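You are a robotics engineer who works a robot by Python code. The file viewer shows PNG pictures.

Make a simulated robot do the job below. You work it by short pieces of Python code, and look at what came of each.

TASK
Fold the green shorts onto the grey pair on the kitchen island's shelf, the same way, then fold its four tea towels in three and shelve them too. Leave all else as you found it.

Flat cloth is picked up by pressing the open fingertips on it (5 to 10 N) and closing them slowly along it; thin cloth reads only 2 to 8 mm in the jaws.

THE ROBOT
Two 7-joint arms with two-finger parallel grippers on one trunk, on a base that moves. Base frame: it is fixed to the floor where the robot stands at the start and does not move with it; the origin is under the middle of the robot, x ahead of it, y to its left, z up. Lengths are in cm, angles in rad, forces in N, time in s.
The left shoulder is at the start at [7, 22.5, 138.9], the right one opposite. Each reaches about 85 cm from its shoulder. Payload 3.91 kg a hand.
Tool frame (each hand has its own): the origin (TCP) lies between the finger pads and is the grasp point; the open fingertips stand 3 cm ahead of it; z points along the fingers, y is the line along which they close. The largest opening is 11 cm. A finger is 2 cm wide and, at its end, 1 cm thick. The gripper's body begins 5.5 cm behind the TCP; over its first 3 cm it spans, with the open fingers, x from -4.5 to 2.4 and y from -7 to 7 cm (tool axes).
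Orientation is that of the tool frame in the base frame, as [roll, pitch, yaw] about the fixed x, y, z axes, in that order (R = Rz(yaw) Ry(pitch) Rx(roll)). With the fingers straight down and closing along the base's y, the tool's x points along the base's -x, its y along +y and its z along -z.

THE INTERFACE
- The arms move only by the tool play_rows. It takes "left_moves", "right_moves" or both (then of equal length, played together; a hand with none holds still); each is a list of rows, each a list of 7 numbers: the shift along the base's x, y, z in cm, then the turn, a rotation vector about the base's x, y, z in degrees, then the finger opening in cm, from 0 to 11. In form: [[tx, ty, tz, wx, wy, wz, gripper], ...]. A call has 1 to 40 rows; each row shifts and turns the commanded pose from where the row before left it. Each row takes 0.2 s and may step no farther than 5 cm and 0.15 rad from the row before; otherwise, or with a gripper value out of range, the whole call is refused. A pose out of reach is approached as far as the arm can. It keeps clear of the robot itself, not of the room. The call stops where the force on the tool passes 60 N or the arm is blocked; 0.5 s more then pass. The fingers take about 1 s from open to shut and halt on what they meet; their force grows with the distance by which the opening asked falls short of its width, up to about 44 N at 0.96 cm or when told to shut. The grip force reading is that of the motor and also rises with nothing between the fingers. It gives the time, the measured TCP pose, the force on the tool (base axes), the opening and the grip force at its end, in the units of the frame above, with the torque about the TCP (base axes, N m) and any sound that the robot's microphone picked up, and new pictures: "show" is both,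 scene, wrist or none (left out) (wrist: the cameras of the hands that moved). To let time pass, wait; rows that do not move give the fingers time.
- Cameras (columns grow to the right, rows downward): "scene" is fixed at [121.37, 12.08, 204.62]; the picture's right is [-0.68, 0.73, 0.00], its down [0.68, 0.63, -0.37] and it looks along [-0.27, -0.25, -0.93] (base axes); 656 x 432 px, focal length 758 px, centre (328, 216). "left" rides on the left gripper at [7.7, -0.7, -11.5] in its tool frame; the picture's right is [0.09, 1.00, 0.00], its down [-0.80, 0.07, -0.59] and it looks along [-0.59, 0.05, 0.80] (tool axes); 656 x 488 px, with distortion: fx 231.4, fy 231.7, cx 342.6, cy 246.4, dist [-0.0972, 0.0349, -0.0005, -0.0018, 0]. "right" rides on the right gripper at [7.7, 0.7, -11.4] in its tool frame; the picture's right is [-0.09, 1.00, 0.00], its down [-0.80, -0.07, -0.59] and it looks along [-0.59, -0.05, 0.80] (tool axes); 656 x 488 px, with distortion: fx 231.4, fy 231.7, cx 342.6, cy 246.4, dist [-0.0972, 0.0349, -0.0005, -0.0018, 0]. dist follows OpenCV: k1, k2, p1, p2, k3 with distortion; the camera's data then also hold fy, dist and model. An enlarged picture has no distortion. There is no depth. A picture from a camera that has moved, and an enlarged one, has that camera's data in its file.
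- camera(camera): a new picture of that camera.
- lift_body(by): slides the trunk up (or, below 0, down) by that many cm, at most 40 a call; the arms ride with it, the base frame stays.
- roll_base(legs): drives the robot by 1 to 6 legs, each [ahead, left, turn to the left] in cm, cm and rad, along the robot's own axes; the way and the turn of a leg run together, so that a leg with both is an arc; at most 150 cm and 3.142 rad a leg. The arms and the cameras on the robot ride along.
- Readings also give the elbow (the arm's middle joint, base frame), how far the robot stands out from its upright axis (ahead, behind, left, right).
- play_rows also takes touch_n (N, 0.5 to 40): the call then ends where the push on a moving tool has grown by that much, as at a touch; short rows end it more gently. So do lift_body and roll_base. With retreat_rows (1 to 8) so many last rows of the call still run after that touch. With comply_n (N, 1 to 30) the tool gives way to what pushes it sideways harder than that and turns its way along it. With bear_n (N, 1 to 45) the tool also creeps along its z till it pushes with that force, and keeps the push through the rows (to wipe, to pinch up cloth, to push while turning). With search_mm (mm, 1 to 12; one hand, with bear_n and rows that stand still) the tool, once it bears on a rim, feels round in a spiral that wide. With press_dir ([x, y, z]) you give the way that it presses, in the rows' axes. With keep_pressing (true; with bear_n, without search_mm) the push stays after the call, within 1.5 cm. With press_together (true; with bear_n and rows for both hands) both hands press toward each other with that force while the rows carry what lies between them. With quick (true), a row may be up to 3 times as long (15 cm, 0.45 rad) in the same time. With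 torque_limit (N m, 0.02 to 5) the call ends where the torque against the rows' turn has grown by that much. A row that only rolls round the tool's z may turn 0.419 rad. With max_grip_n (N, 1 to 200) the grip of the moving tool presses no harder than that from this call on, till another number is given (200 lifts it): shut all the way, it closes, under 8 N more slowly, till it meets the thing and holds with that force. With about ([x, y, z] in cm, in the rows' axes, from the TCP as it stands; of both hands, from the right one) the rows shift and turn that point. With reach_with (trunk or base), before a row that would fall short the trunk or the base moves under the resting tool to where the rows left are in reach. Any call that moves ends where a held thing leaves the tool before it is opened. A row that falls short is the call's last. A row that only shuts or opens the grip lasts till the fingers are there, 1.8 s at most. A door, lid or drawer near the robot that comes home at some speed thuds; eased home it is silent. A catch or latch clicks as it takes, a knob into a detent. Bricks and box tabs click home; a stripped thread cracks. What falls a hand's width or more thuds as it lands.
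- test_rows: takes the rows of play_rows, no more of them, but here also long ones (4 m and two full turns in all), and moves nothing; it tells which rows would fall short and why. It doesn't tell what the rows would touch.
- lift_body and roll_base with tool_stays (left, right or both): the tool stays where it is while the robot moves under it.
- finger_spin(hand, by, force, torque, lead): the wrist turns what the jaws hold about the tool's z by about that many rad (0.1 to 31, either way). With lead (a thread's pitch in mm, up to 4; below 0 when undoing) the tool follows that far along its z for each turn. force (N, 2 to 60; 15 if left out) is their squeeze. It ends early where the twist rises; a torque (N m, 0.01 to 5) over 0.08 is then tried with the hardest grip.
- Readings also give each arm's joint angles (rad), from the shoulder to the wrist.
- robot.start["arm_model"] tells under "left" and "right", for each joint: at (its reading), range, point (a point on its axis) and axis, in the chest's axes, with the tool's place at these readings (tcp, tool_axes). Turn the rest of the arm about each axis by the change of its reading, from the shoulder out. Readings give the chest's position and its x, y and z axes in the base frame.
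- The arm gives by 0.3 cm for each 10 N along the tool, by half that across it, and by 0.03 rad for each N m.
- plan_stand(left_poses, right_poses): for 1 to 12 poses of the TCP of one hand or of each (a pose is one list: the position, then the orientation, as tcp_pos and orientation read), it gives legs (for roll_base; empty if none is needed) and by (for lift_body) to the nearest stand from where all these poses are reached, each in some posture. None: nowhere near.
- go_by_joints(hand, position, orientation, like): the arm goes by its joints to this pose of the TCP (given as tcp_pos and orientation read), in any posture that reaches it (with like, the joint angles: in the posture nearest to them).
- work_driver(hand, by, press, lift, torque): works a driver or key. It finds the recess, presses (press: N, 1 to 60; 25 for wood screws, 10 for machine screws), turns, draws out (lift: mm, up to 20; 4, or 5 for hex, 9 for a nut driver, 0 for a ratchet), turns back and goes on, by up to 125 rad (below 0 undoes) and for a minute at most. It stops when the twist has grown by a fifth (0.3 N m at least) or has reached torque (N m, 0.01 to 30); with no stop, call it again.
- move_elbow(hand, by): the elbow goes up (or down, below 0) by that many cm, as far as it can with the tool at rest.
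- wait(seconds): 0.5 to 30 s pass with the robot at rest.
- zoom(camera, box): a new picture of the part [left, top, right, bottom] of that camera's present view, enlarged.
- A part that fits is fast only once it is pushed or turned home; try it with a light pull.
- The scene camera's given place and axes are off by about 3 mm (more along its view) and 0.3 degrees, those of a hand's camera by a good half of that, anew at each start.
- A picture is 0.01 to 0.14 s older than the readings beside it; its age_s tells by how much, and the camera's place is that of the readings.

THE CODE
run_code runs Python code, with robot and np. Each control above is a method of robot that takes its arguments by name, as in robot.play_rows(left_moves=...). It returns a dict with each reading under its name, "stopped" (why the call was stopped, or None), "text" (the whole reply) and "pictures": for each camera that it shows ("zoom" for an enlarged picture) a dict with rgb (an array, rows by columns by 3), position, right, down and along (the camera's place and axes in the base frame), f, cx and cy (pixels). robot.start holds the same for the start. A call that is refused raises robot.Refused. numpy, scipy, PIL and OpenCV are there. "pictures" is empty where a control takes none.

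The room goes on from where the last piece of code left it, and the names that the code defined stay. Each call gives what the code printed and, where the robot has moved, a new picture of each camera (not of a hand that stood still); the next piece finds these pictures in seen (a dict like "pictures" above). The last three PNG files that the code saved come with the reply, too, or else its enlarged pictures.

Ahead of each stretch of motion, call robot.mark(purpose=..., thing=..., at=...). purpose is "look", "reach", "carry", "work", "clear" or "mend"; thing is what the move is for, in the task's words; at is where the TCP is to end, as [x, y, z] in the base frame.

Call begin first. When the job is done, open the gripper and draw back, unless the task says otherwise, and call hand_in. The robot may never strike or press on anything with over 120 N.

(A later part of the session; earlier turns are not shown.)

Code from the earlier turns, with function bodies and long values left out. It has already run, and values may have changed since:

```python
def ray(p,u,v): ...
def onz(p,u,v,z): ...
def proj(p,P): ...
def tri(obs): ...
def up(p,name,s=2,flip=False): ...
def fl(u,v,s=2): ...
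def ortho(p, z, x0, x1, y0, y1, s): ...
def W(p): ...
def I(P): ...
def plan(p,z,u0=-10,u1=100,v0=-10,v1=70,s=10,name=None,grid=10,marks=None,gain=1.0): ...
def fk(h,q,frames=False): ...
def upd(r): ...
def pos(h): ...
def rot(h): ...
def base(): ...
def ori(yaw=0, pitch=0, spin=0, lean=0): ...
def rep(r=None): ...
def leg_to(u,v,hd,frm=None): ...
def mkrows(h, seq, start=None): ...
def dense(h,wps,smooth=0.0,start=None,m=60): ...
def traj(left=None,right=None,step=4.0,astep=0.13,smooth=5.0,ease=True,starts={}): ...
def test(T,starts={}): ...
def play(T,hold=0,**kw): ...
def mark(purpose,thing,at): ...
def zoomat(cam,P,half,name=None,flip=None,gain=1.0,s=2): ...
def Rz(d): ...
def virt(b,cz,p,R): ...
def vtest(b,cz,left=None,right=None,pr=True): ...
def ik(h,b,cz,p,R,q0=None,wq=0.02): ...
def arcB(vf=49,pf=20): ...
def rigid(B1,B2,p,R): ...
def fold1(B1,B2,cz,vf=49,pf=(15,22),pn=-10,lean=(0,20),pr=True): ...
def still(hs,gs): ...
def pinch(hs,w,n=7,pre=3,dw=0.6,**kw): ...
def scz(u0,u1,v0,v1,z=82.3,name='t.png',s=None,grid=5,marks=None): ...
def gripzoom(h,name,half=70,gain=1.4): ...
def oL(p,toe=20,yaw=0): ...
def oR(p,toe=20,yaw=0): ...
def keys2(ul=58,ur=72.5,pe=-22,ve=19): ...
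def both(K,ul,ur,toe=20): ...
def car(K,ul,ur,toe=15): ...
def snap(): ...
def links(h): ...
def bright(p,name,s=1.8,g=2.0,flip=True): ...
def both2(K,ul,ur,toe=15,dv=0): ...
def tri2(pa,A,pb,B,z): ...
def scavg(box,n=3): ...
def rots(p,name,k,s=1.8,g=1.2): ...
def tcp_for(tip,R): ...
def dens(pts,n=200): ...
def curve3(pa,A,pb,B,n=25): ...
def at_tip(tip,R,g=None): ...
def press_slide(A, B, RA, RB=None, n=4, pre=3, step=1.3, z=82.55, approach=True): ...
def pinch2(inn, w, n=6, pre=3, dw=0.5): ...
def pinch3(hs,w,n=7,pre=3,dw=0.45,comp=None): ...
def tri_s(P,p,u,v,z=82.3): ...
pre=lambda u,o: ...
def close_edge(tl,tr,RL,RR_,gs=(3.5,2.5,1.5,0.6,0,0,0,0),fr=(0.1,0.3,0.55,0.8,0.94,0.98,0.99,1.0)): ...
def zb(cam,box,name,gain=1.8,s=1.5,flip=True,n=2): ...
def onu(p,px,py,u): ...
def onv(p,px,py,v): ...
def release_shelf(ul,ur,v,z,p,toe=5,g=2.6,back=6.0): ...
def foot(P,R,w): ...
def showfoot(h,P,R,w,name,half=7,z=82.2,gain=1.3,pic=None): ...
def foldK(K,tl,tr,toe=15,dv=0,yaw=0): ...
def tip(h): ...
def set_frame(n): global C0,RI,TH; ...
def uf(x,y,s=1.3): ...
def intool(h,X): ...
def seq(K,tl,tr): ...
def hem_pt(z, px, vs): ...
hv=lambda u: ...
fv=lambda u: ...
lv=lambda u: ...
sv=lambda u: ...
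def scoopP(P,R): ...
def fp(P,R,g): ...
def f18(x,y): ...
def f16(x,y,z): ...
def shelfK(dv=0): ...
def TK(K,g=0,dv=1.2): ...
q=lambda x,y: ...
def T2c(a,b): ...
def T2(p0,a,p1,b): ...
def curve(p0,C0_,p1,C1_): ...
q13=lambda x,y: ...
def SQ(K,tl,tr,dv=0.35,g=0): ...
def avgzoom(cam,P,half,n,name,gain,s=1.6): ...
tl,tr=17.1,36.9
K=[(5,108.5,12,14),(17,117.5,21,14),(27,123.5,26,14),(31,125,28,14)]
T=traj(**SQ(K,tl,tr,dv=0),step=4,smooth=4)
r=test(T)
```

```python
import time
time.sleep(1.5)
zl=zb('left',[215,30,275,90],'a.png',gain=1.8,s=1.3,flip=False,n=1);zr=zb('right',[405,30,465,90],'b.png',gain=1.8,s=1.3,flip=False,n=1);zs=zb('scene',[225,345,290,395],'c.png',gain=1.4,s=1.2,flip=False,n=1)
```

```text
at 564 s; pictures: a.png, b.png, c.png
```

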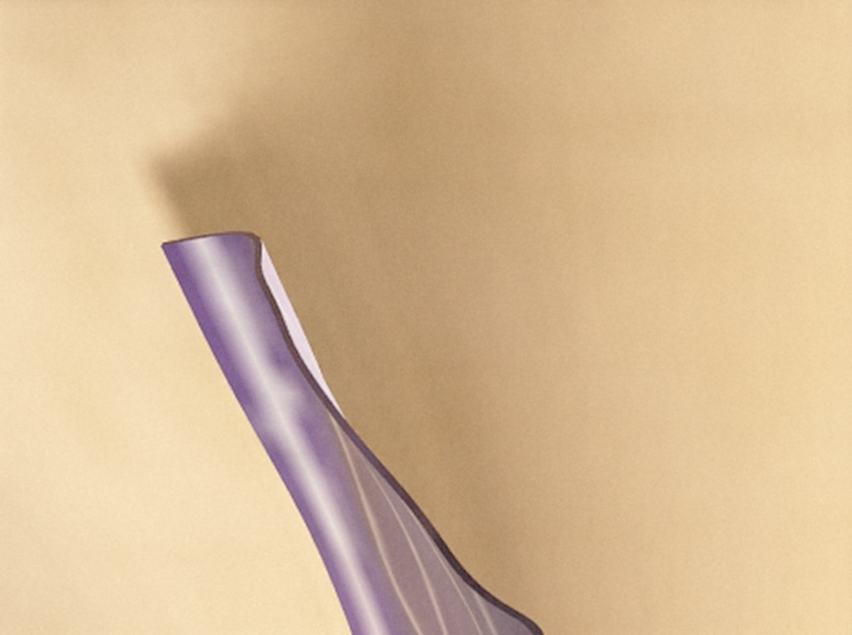

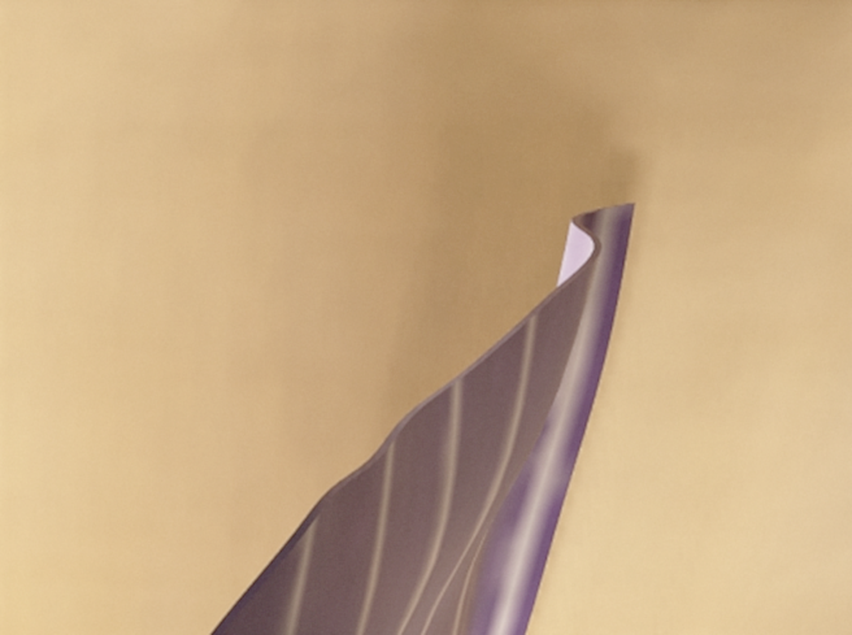

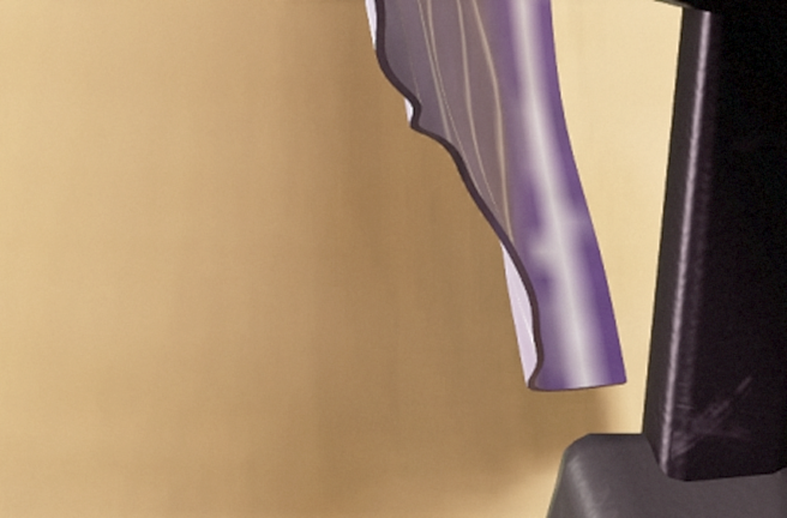

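```python
ps=[robot.camera(camera=c)['pictures'][c] for c in ('left','right')]
zl=zb('left',[215,30,275,90],'a.png',gain=1.8,s=1.3,flip=False,n=1);zr=zb('right',[390,140,450,200],'b.png',gain=1.8,s=1.3,flip=False,n=1)
tl,tr=17.1,36.9
for p0 in (25,10,0,-10):
    K=[(15,124,(28+p0)/2,14),(-1.2,122.5,p0,14),(-1.0,117.7,p0,14),(3,116,p0,14),(8,112,p0*.5,14),(15,106,0,13),(21,100.5,2,12),(23.5,98.5,6,12),(21.3,93.5,17,10),(17,87.8,31,9),(13.3,83.6,42,8)]
    print(p0);r=robot.test_rows(**{h+'_moves':mkrows(h,w) for h,w in SQ(K,tl,tr,dv=0).items()});print(r['text'][:500])
```

```text
25
left hand would fall short: row 3 (row 3: joint 4, 5 at its end (1 is at the shoulder); short by 4.9 cm and 0.0 rad; another posture of the arm reaches the last pose; with reach_with the robot looks for a place from which the rows are in reach)
right hand would fall short: row 3 (row 3: joint 4, 5 at its end (1 is at the shoulder); short by 3.4 cm and 0.0 rad; another posture of the arm reaches the last pose; with reach_with the robot looks for a place from which the rows are in reach)
10
every row is in reach
0
every row is in reach
-10
every row is in reach
at 564 s; pictures: scene, a.png, b.png
```

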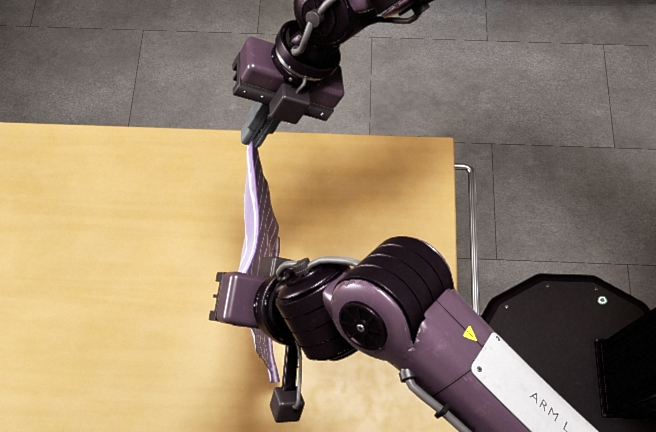

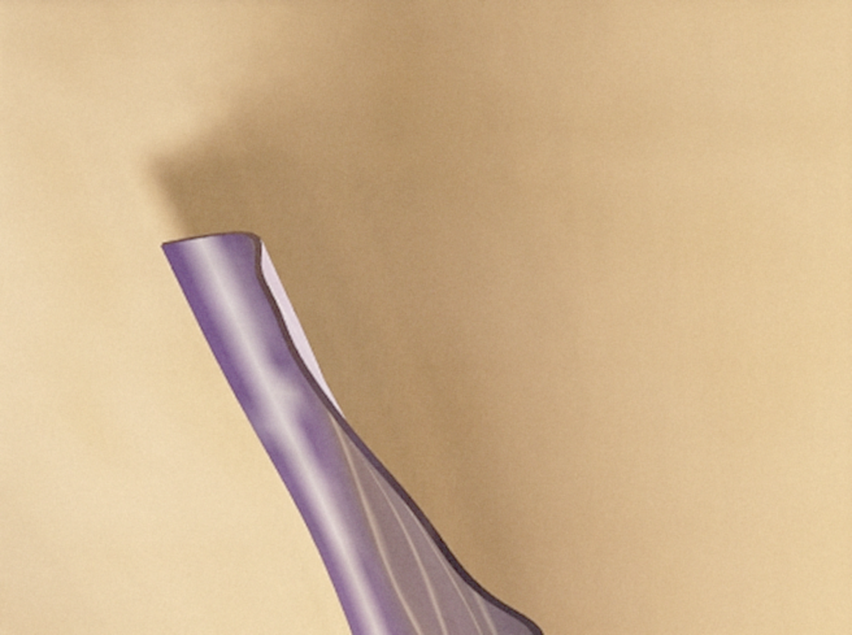

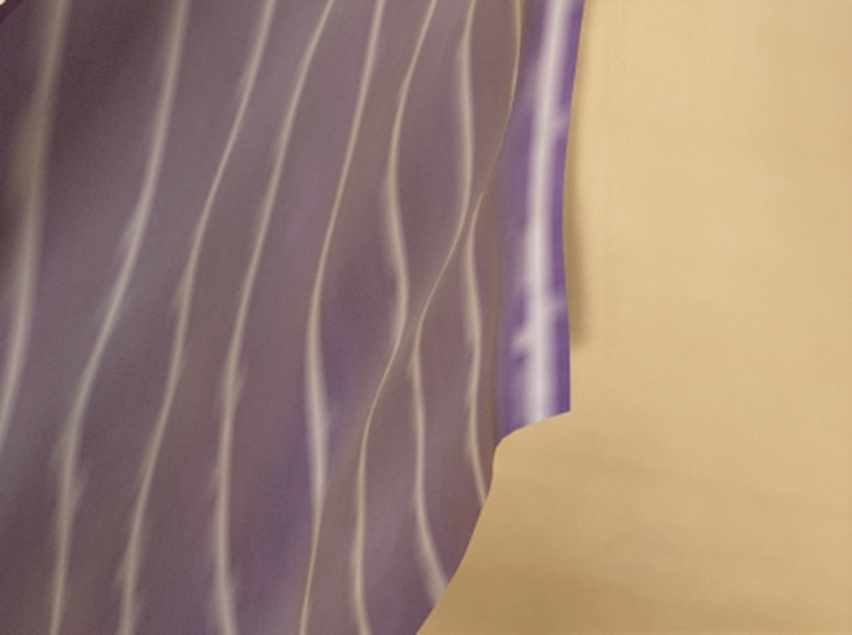

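```python
for nm,a,b in [('hem tip',(162,245),(570,410)),('crease',(256,234),(500,440))]:
    X,e=tri([(zl,*q13(*a)),(zr,*q13(*b))]);print(nm,I(X).round(2),e)
print(tip('left'),tip('right'))
```

```text
hem tip [15.06 28.58 85.35] [0.07, 0.07]
crease [14.72 29.87 86.52] [0.02, 0.02]
[ 17.18  31.03 125.  ] [ 36.81  31.11 124.99]
at 564 s; pictures: none, as the robot has not moved
```

```python
K=[(15,124.6,18,14),(-0.5,123.5,6,14)]
T=traj(**SQ(K,tl,tr,dv=0),step=2.6,smooth=4);r=test(T);print(len(T['left']))
if 'every' in r['text']:
    mark('mend','purple tea towel: lay it out again, hooked hem at the near edge',T['right'][-1][0])
    play(T);rep();time.sleep(1.5)
    pl=robot.camera(camera='left')['pictures']['left'];pr_=robot.camera(camera='right')['pictures']['right']
    zl=zoomat('left',[22,-2,84],75,'a.png',gain=1.6,s=1.4,flip=False);zr=zoomat('right',[32,-2,84],75,'b.png',gain=1.6,s=1.4,flip=False)
```

```text
TEST every row is in reach
13
left [ 16.33  -0.78 126.35] z [ 0.24  0.11 -0.96] y [-0.01  0.99  0.11] F [ 1.11 -2.4   0.1 ] w 0.18 g 44.4 elb [-16.16 -17.74 146.  ] q [2.581, 0.883, -1.803, 2.241, -1.295, 0.775, 1.499]
right [ 37.68  -0.79 126.38] z [-0.24  0.1  -0.96] y [-0.   -0.99 -0.11] F [ 0.19 -0.55 -0.7 ] w 0.2 g 8.8 elb [ 71.22 -15.83 146.7 ] q [2.525, 0.812, -1.738, 2.22, -1.276, 0.756, 1.571]
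base [ 28.38 -35.93   0.34] chest z 128.84 t 567.5
at 570 s; pictures: scene, right, left, a.png, b.png
```

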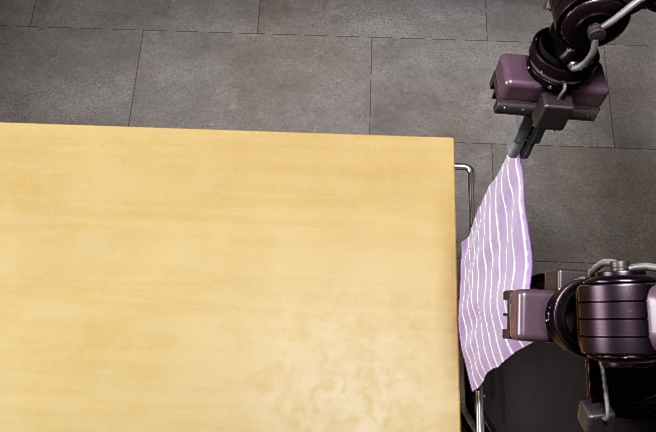

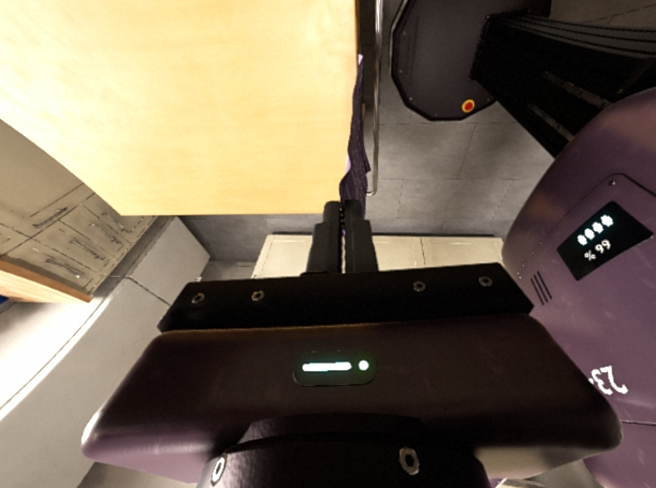

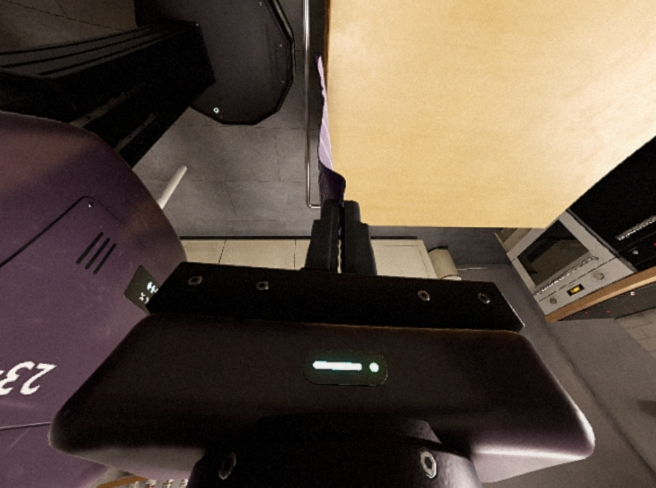

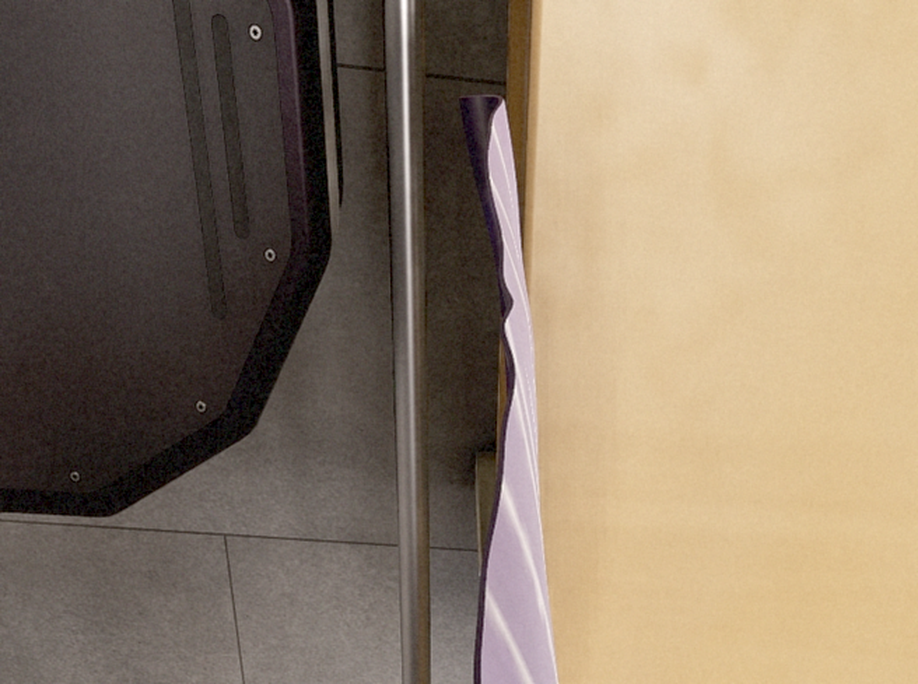

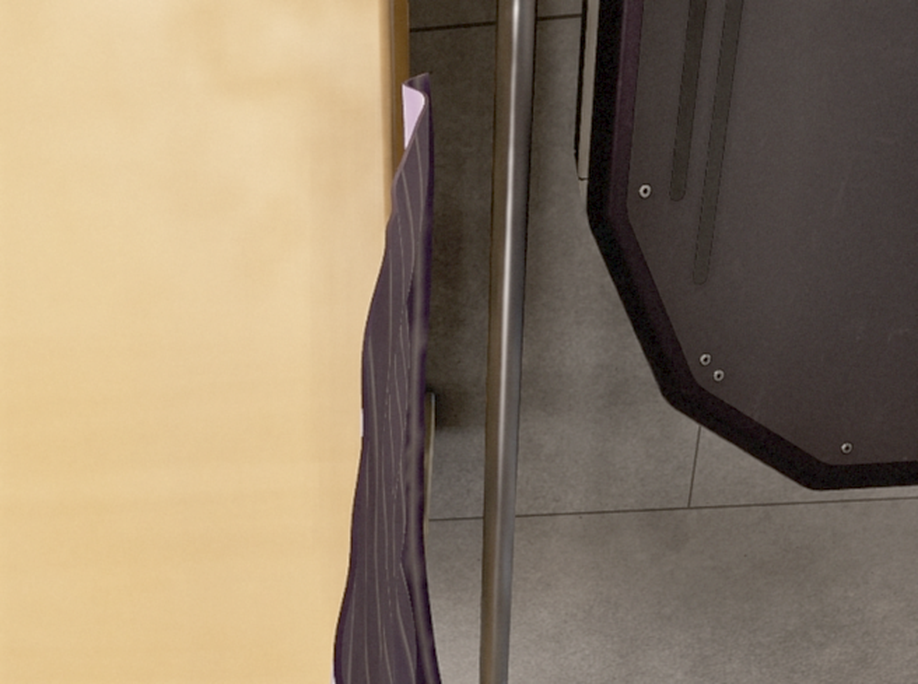

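```python
K=[(-0.8,121,6,14),(-0.5,119.0,5,14),(3.3,117,3,14),(8.5,112.6,0,14),(15.5,106.2,0,13),(21.5,100.5,2,12)]
T=traj(**SQ(K,tl,tr,dv=0),step=2.3,smooth=2);r=test(T);print(len(T['left']))
if 'every' in r['text']:
    play(T);rep()
    pl=robot.camera(camera='left')['pictures']['left'];pr_=robot.camera(camera='right')['pictures']['right']
    zl=zoomat('left',[17,2,82],70,'a.png',gain=1.4,s=1.4);zr=zoomat('right',[37,2,82],70,'b.png',gain=1.4,s=1.4)
    scz(8,48,-8,32,z=82.2,name='t.png',s=22);
```

```text
TEST every row is in reach
16
left [ 16.43  21.38 103.4 ] z [ 0.2   0.03 -0.98] y [0.   1.   0.03] F [ 1.31 -0.46  0.8 ] w 0.18 g 44.5 elb [ -5.7   -2.87 138.3 ] q [1.958, 0.443, -2.176, 1.452, -0.965, 0.469, 1.059]
right [ 37.55  21.41 103.46] z [-0.21  0.03 -0.98] y [ 0.   -1.   -0.03] F [-1.19 -1.09 -1.6 ] w 0.2 g 9.0 elb [ 60.99  -2.09 138.  ] q [1.936, 0.403, -2.142, 1.433, -0.972, 0.461, 1.098]
base [ 28.38 -35.93   0.34] chest z 128.84 t 574.9
at 575 s; pictures: scene, right, left, a.png, b.png, t.png
```

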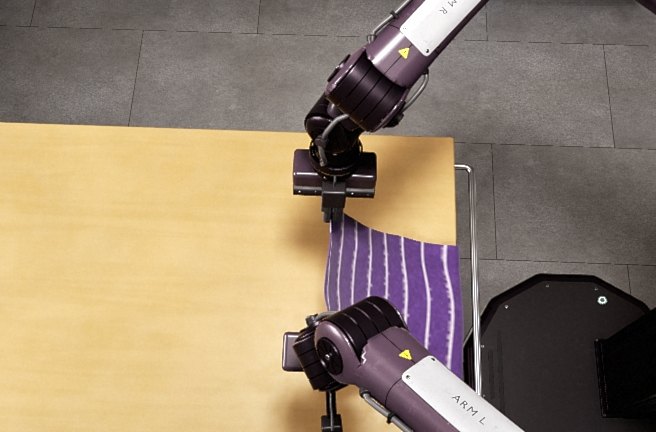

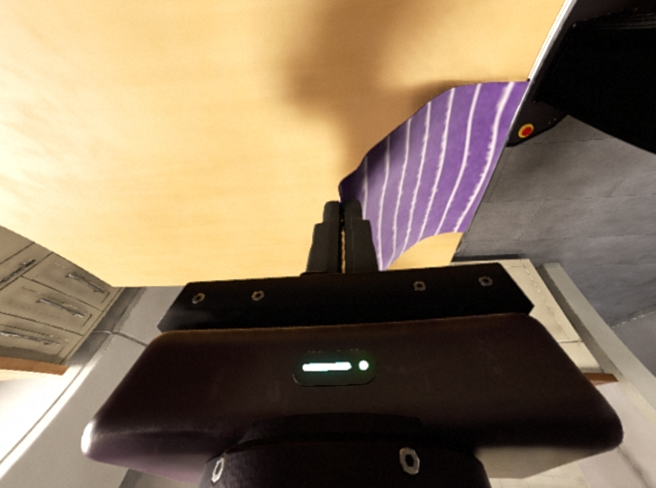

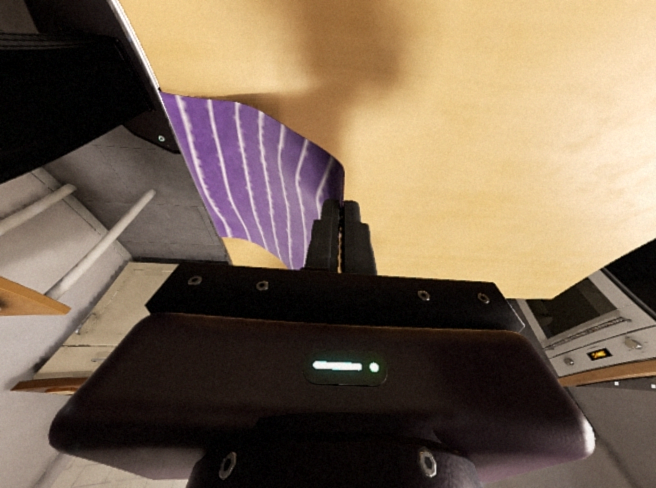

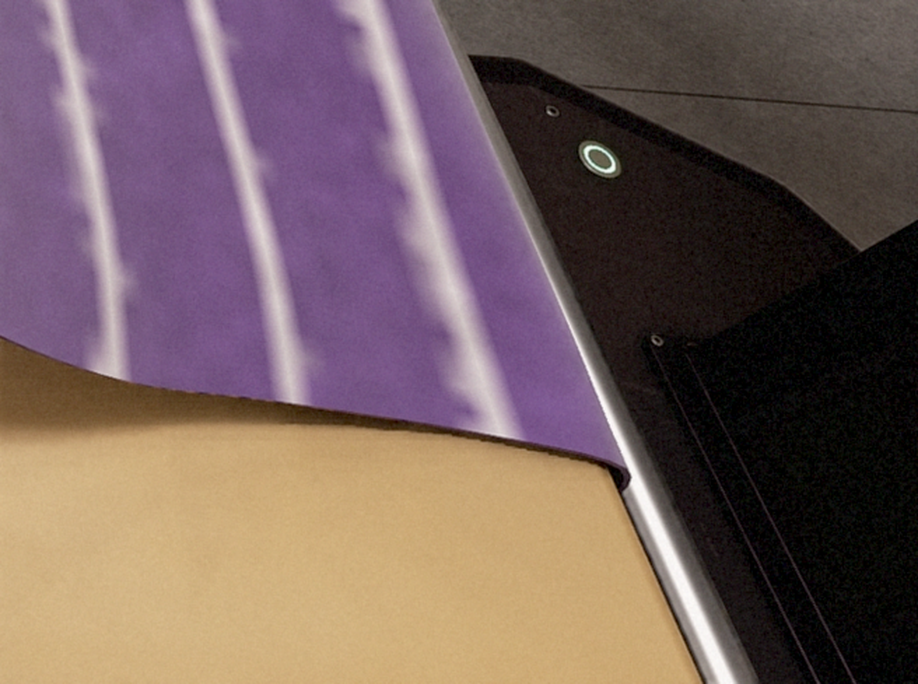

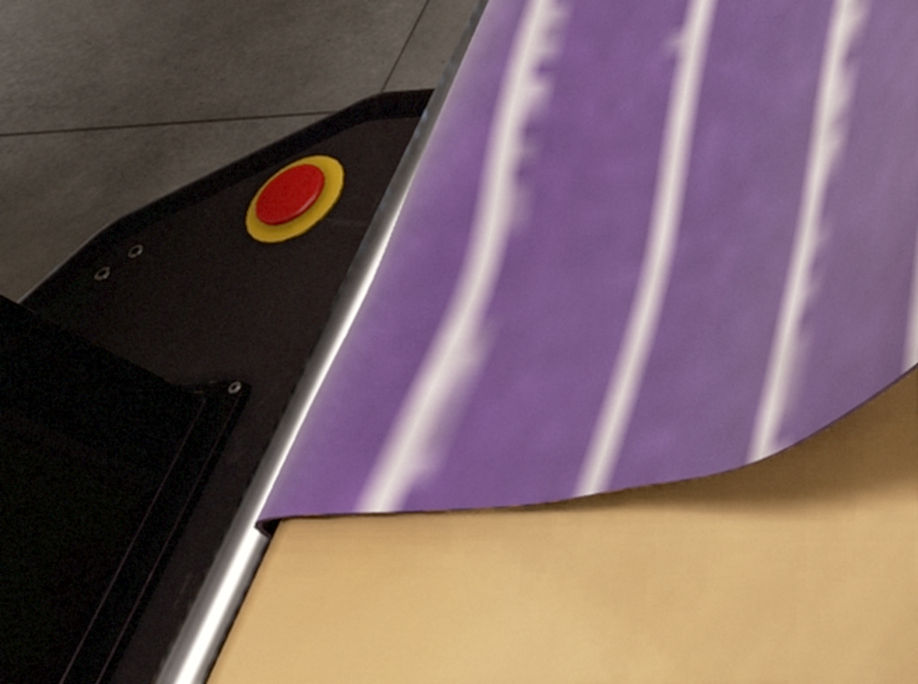

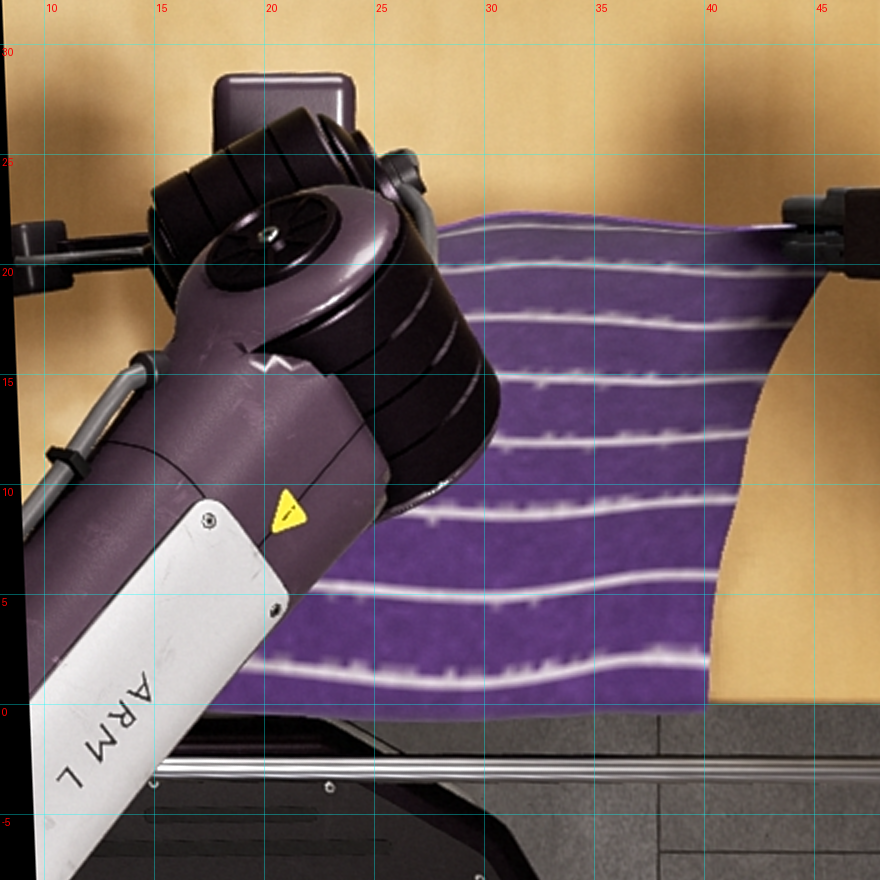

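```python
T=traj(**SQ([(26.3,100.5,4,12)],tl,tr,dv=0),step=1.5);r=test(T)
if 'every' in r['text']:
    play(T);rep()
    zl=zoomat('left',[17,2,82],60,'a.png',gain=1.4,s=1.4);zr=zoomat('right',[37,2,82],60,'b.png',gain=1.4,s=1.4)
    scz(8,48,-8,32,z=82.2,name='t.png',s=22);
```

```text
TEST every row is in reach
left [ 16.55  26.08 103.47] z [ 0.21  0.07 -0.97] y [-0.    1.    0.07] F [ 1.18 -0.62  1.4 ] w 0.18 g 44.1 elb [ -2.81  -1.65 137.8 ] q [1.929, 0.342, -2.224, 1.25, -0.918, 0.539, 1.009]
right [ 37.49  26.09 103.37] z [-0.21  0.07 -0.98] y [ 0.   -1.   -0.07] F [ 0.12  0.29 -1.1 ] w 0.2 g 9.5 elb [ 57.77  -0.93 137.5 ] q [1.909, 0.29, -2.199, 1.222, -0.934, 0.532, 1.035]
base [ 28.38 -35.93   0.34] chest z 128.82 t 576.5
at 578 s; pictures: scene, right, left, a.png, b.png, t.png
```

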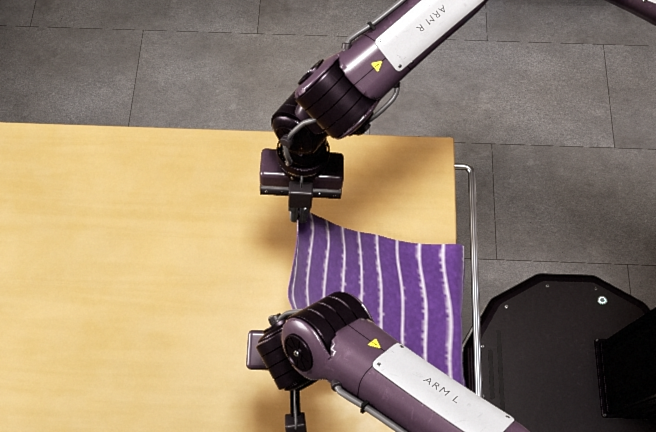

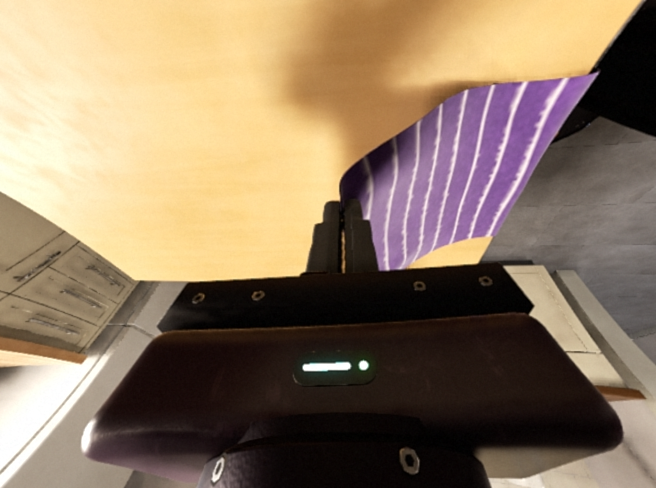

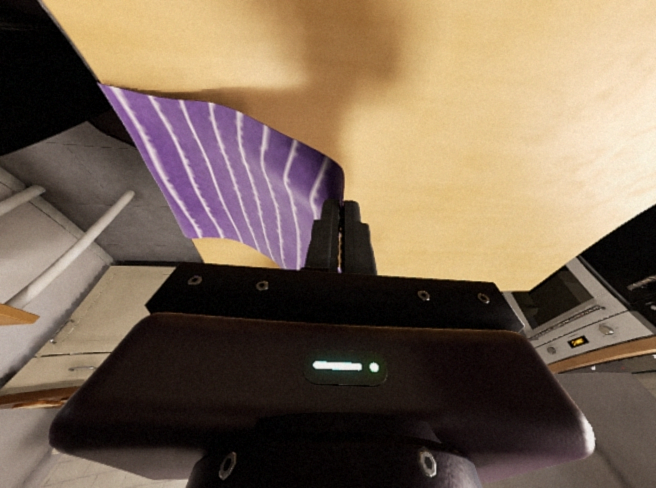

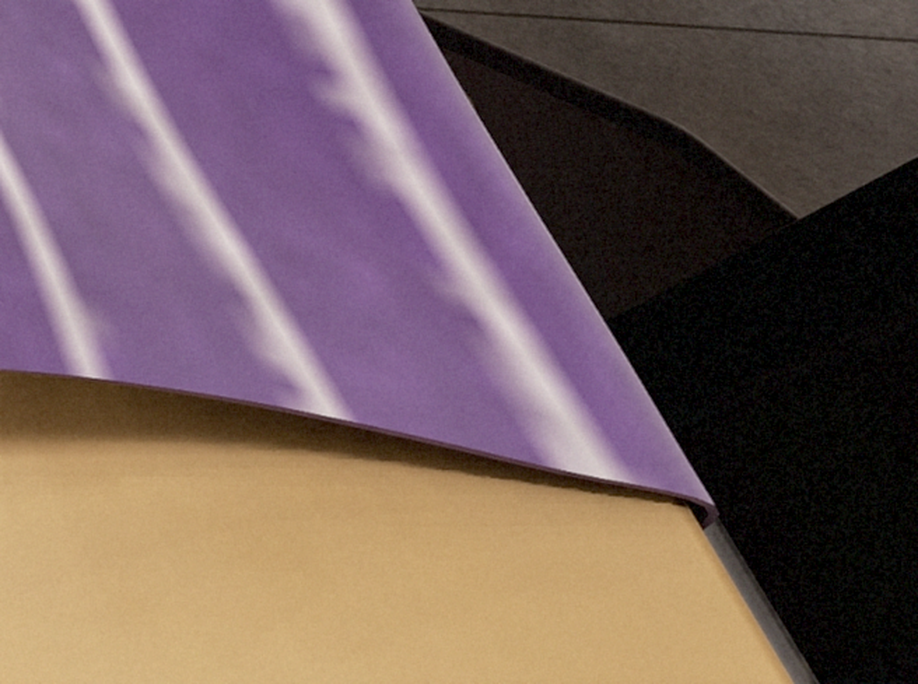

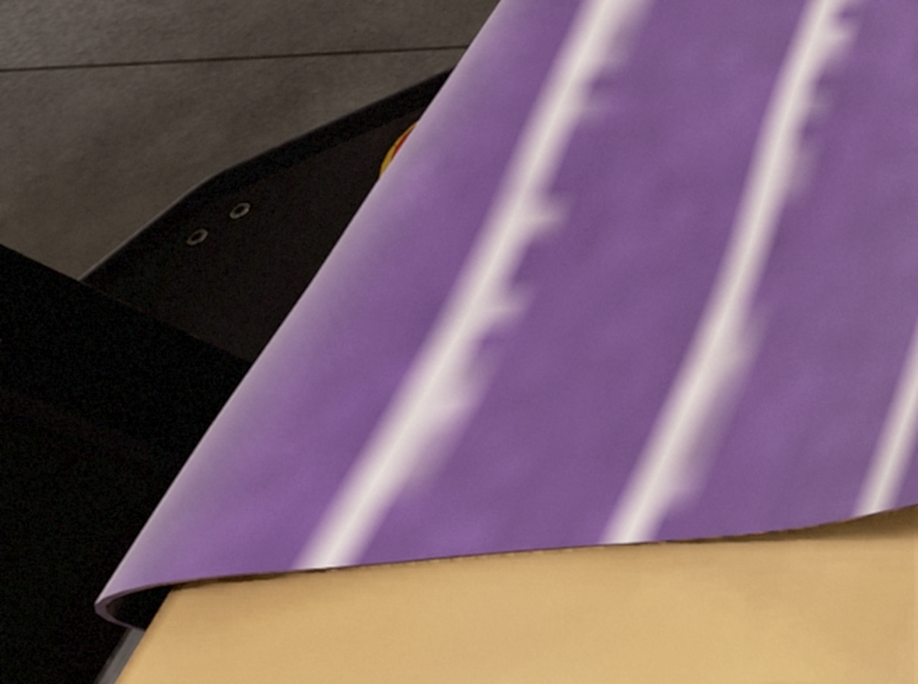

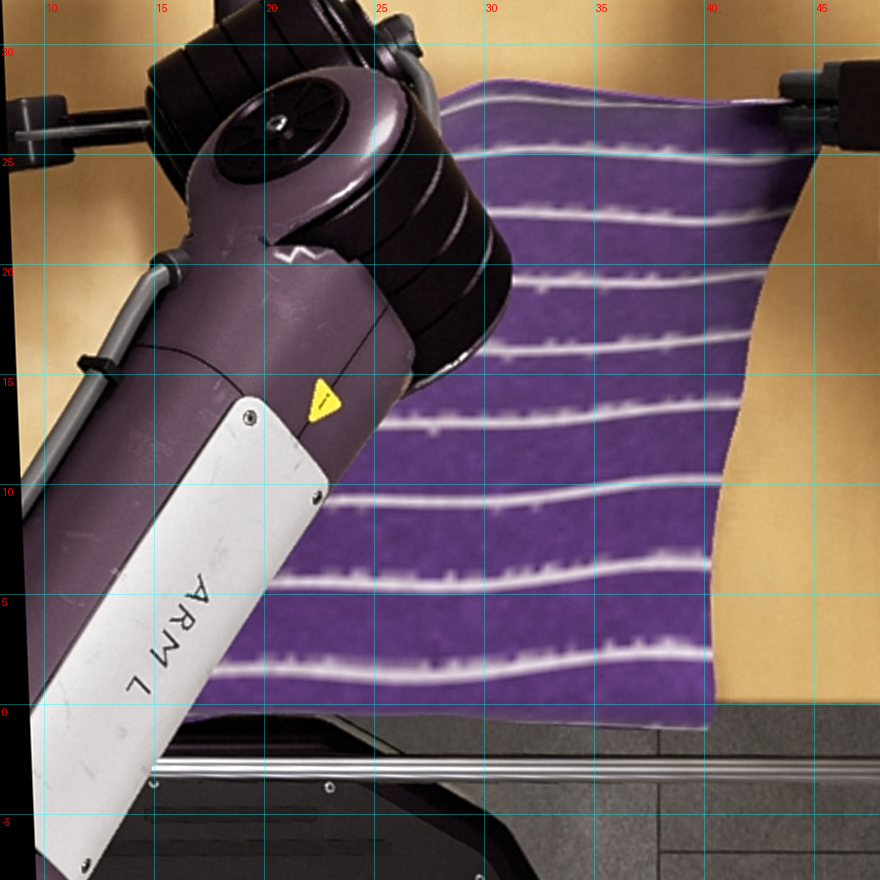

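```python
T=traj(**SQ([(29.3,100.3,6,12)],tl,tr,dv=0),step=1.2);r=test(T)
if 'every' in r['text']:
    play(T);rep()
    zl=zoomat('left',[17,1,82],50,'a.png',gain=1.4,s=1.4);zr=zoomat('right',[37,1,82],50,'b.png',gain=1.4,s=1.4)
    scz(8,48,-8,32,z=82.2,name='t.png',s=22);
```

```text
TEST every row is in reach
left [ 16.44  28.97 103.21] z [ 0.21  0.1  -0.97] y [0.   0.99 0.1 ] F [ 0.24 -0.34  0.5 ] w 0.18 g 44.0 elb [ -1.19  -0.67 136.3 ] q [1.869, 0.286, -2.201, 1.093, -0.941, 0.552, 0.927]
right [ 37.46  28.96 103.29] z [-0.21  0.11 -0.97] y [-0.   -0.99 -0.11] F [-0.09 -0.72 -1.  ] w 0.2 g 9.0 elb [ 56.09  -0.28 136.6 ] q [1.878, 0.232, -2.218, 1.089, -0.913, 0.559, 0.997]
base [ 28.38 -35.93   0.34] chest z 128.82 t 579.1
at 580 s; pictures: scene, right, left, a.png, b.png, t.png
```

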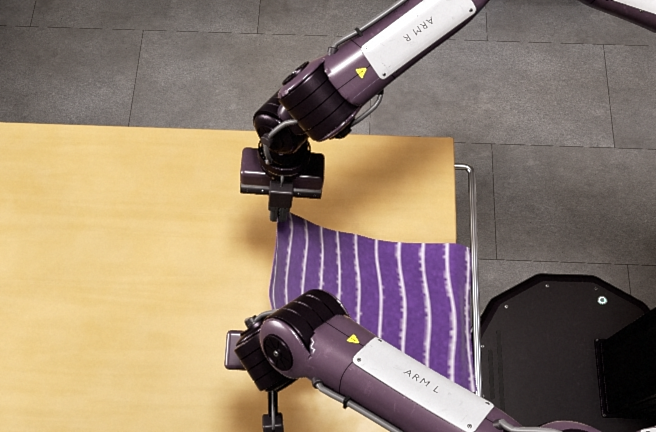

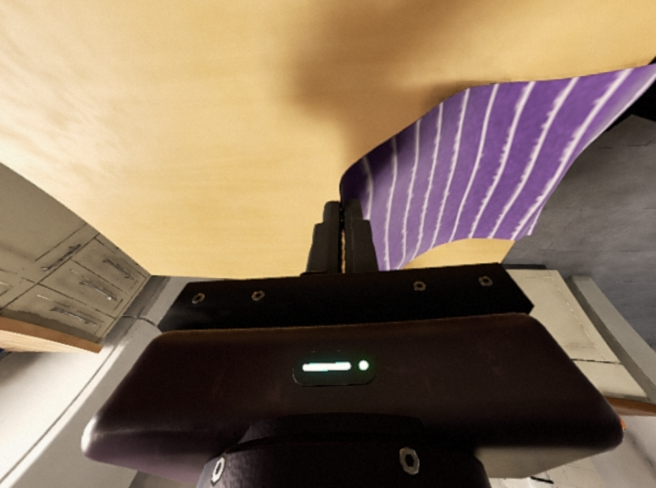

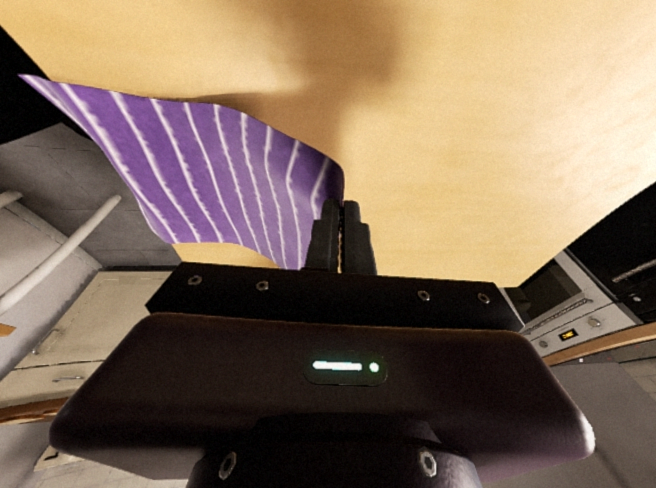

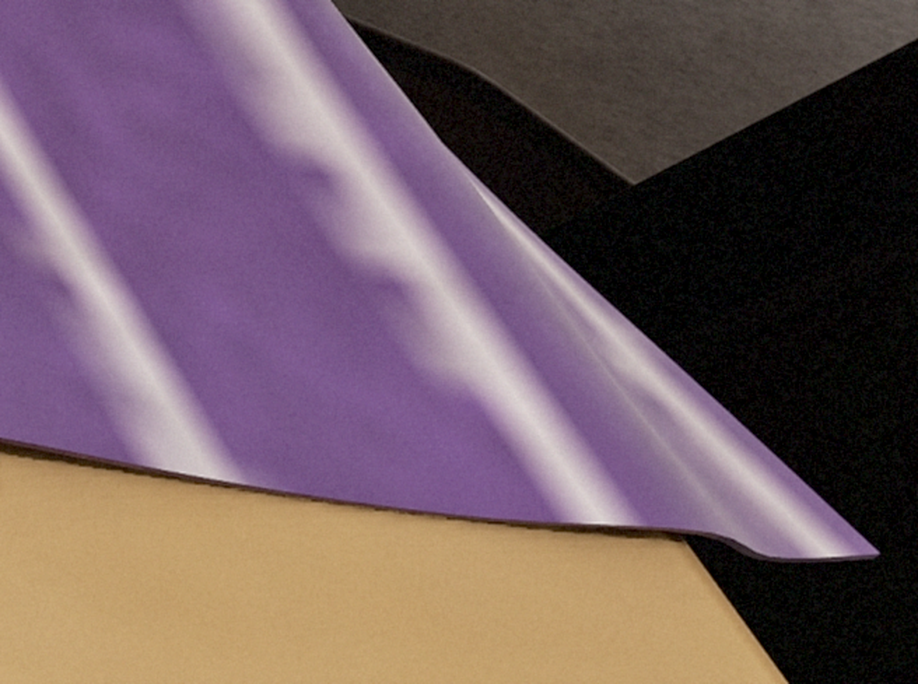

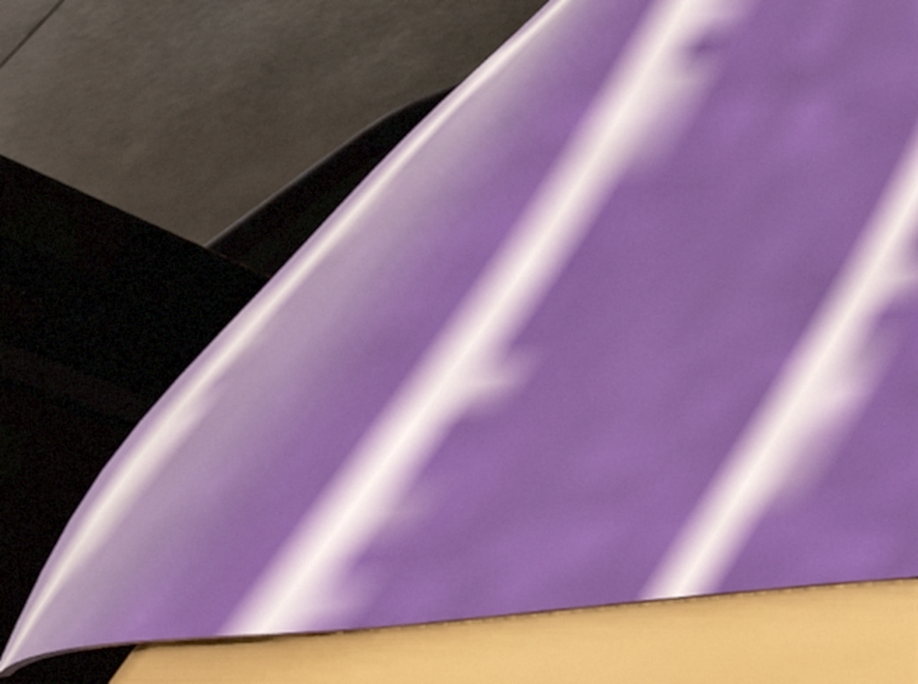

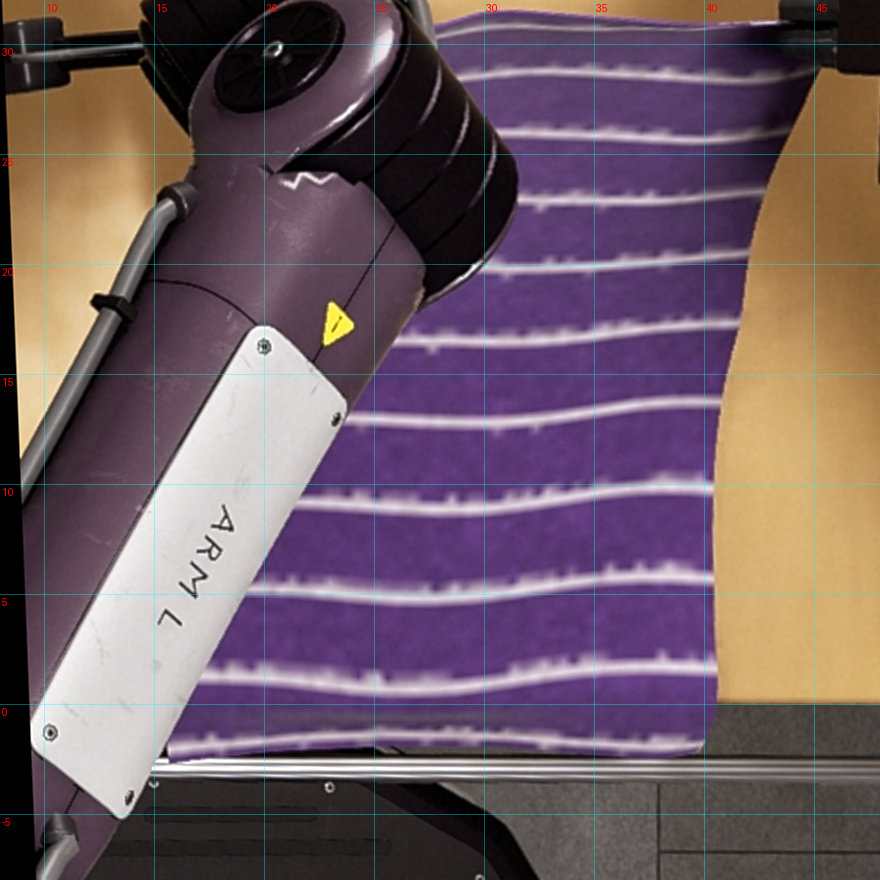

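```python
tl,tr=17.8,37.7
K=[(25,97.8,9,12),(21.3,93.3,18,10),(16.8,87.7,32,9),(13,83.6,46,8)]
T=traj(**SQ(K,tl,tr,dv=0.15),step=2.5,smooth=3);r=test(T)
if 'every' in r['text']:
    mark('work','purple tea towel: fold the far third over',T['right'][-1][0])
    play(T);rep()
    zl=zb('left',[180,100,520,290],'a.png',gain=1.5,s=1.5,flip=True,n=2)
    zr=zb('right',[160,100,500,290],'b.png',gain=1.5,s=1.5,flip=True,n=2)
    scz(8,48,-8,32,z=82.4,name='t.png',s=22);
```

```text
TEST every row is in reach
left [17.35 10.67 85.62] z [ 0.14  0.71 -0.69] y [0.   0.7  0.72] F [-0.5  -1.81  0.5 ] w 0.18 g 44.1 elb [-11.48  -5.03 123.4 ] q [1.405, 0.66, -2.365, 1.953, 0.079, -0.979, 0.532]
right [38.2  11.02 85.62] z [-0.14  0.71 -0.69] y [-0.   -0.69 -0.72] F [-0.75 -0.41 -0.7 ] w 0.2 g 9.1 elb [ 67.56  -4.55 123.1 ] q [1.391, 0.641, -2.339, 1.937, 0.052, -0.984, 0.553]
base [ 28.38 -35.93   0.34] chest z 128.88 t 582.6
at 583 s; pictures: scene, right, left, a.png, b.png, t.png
```

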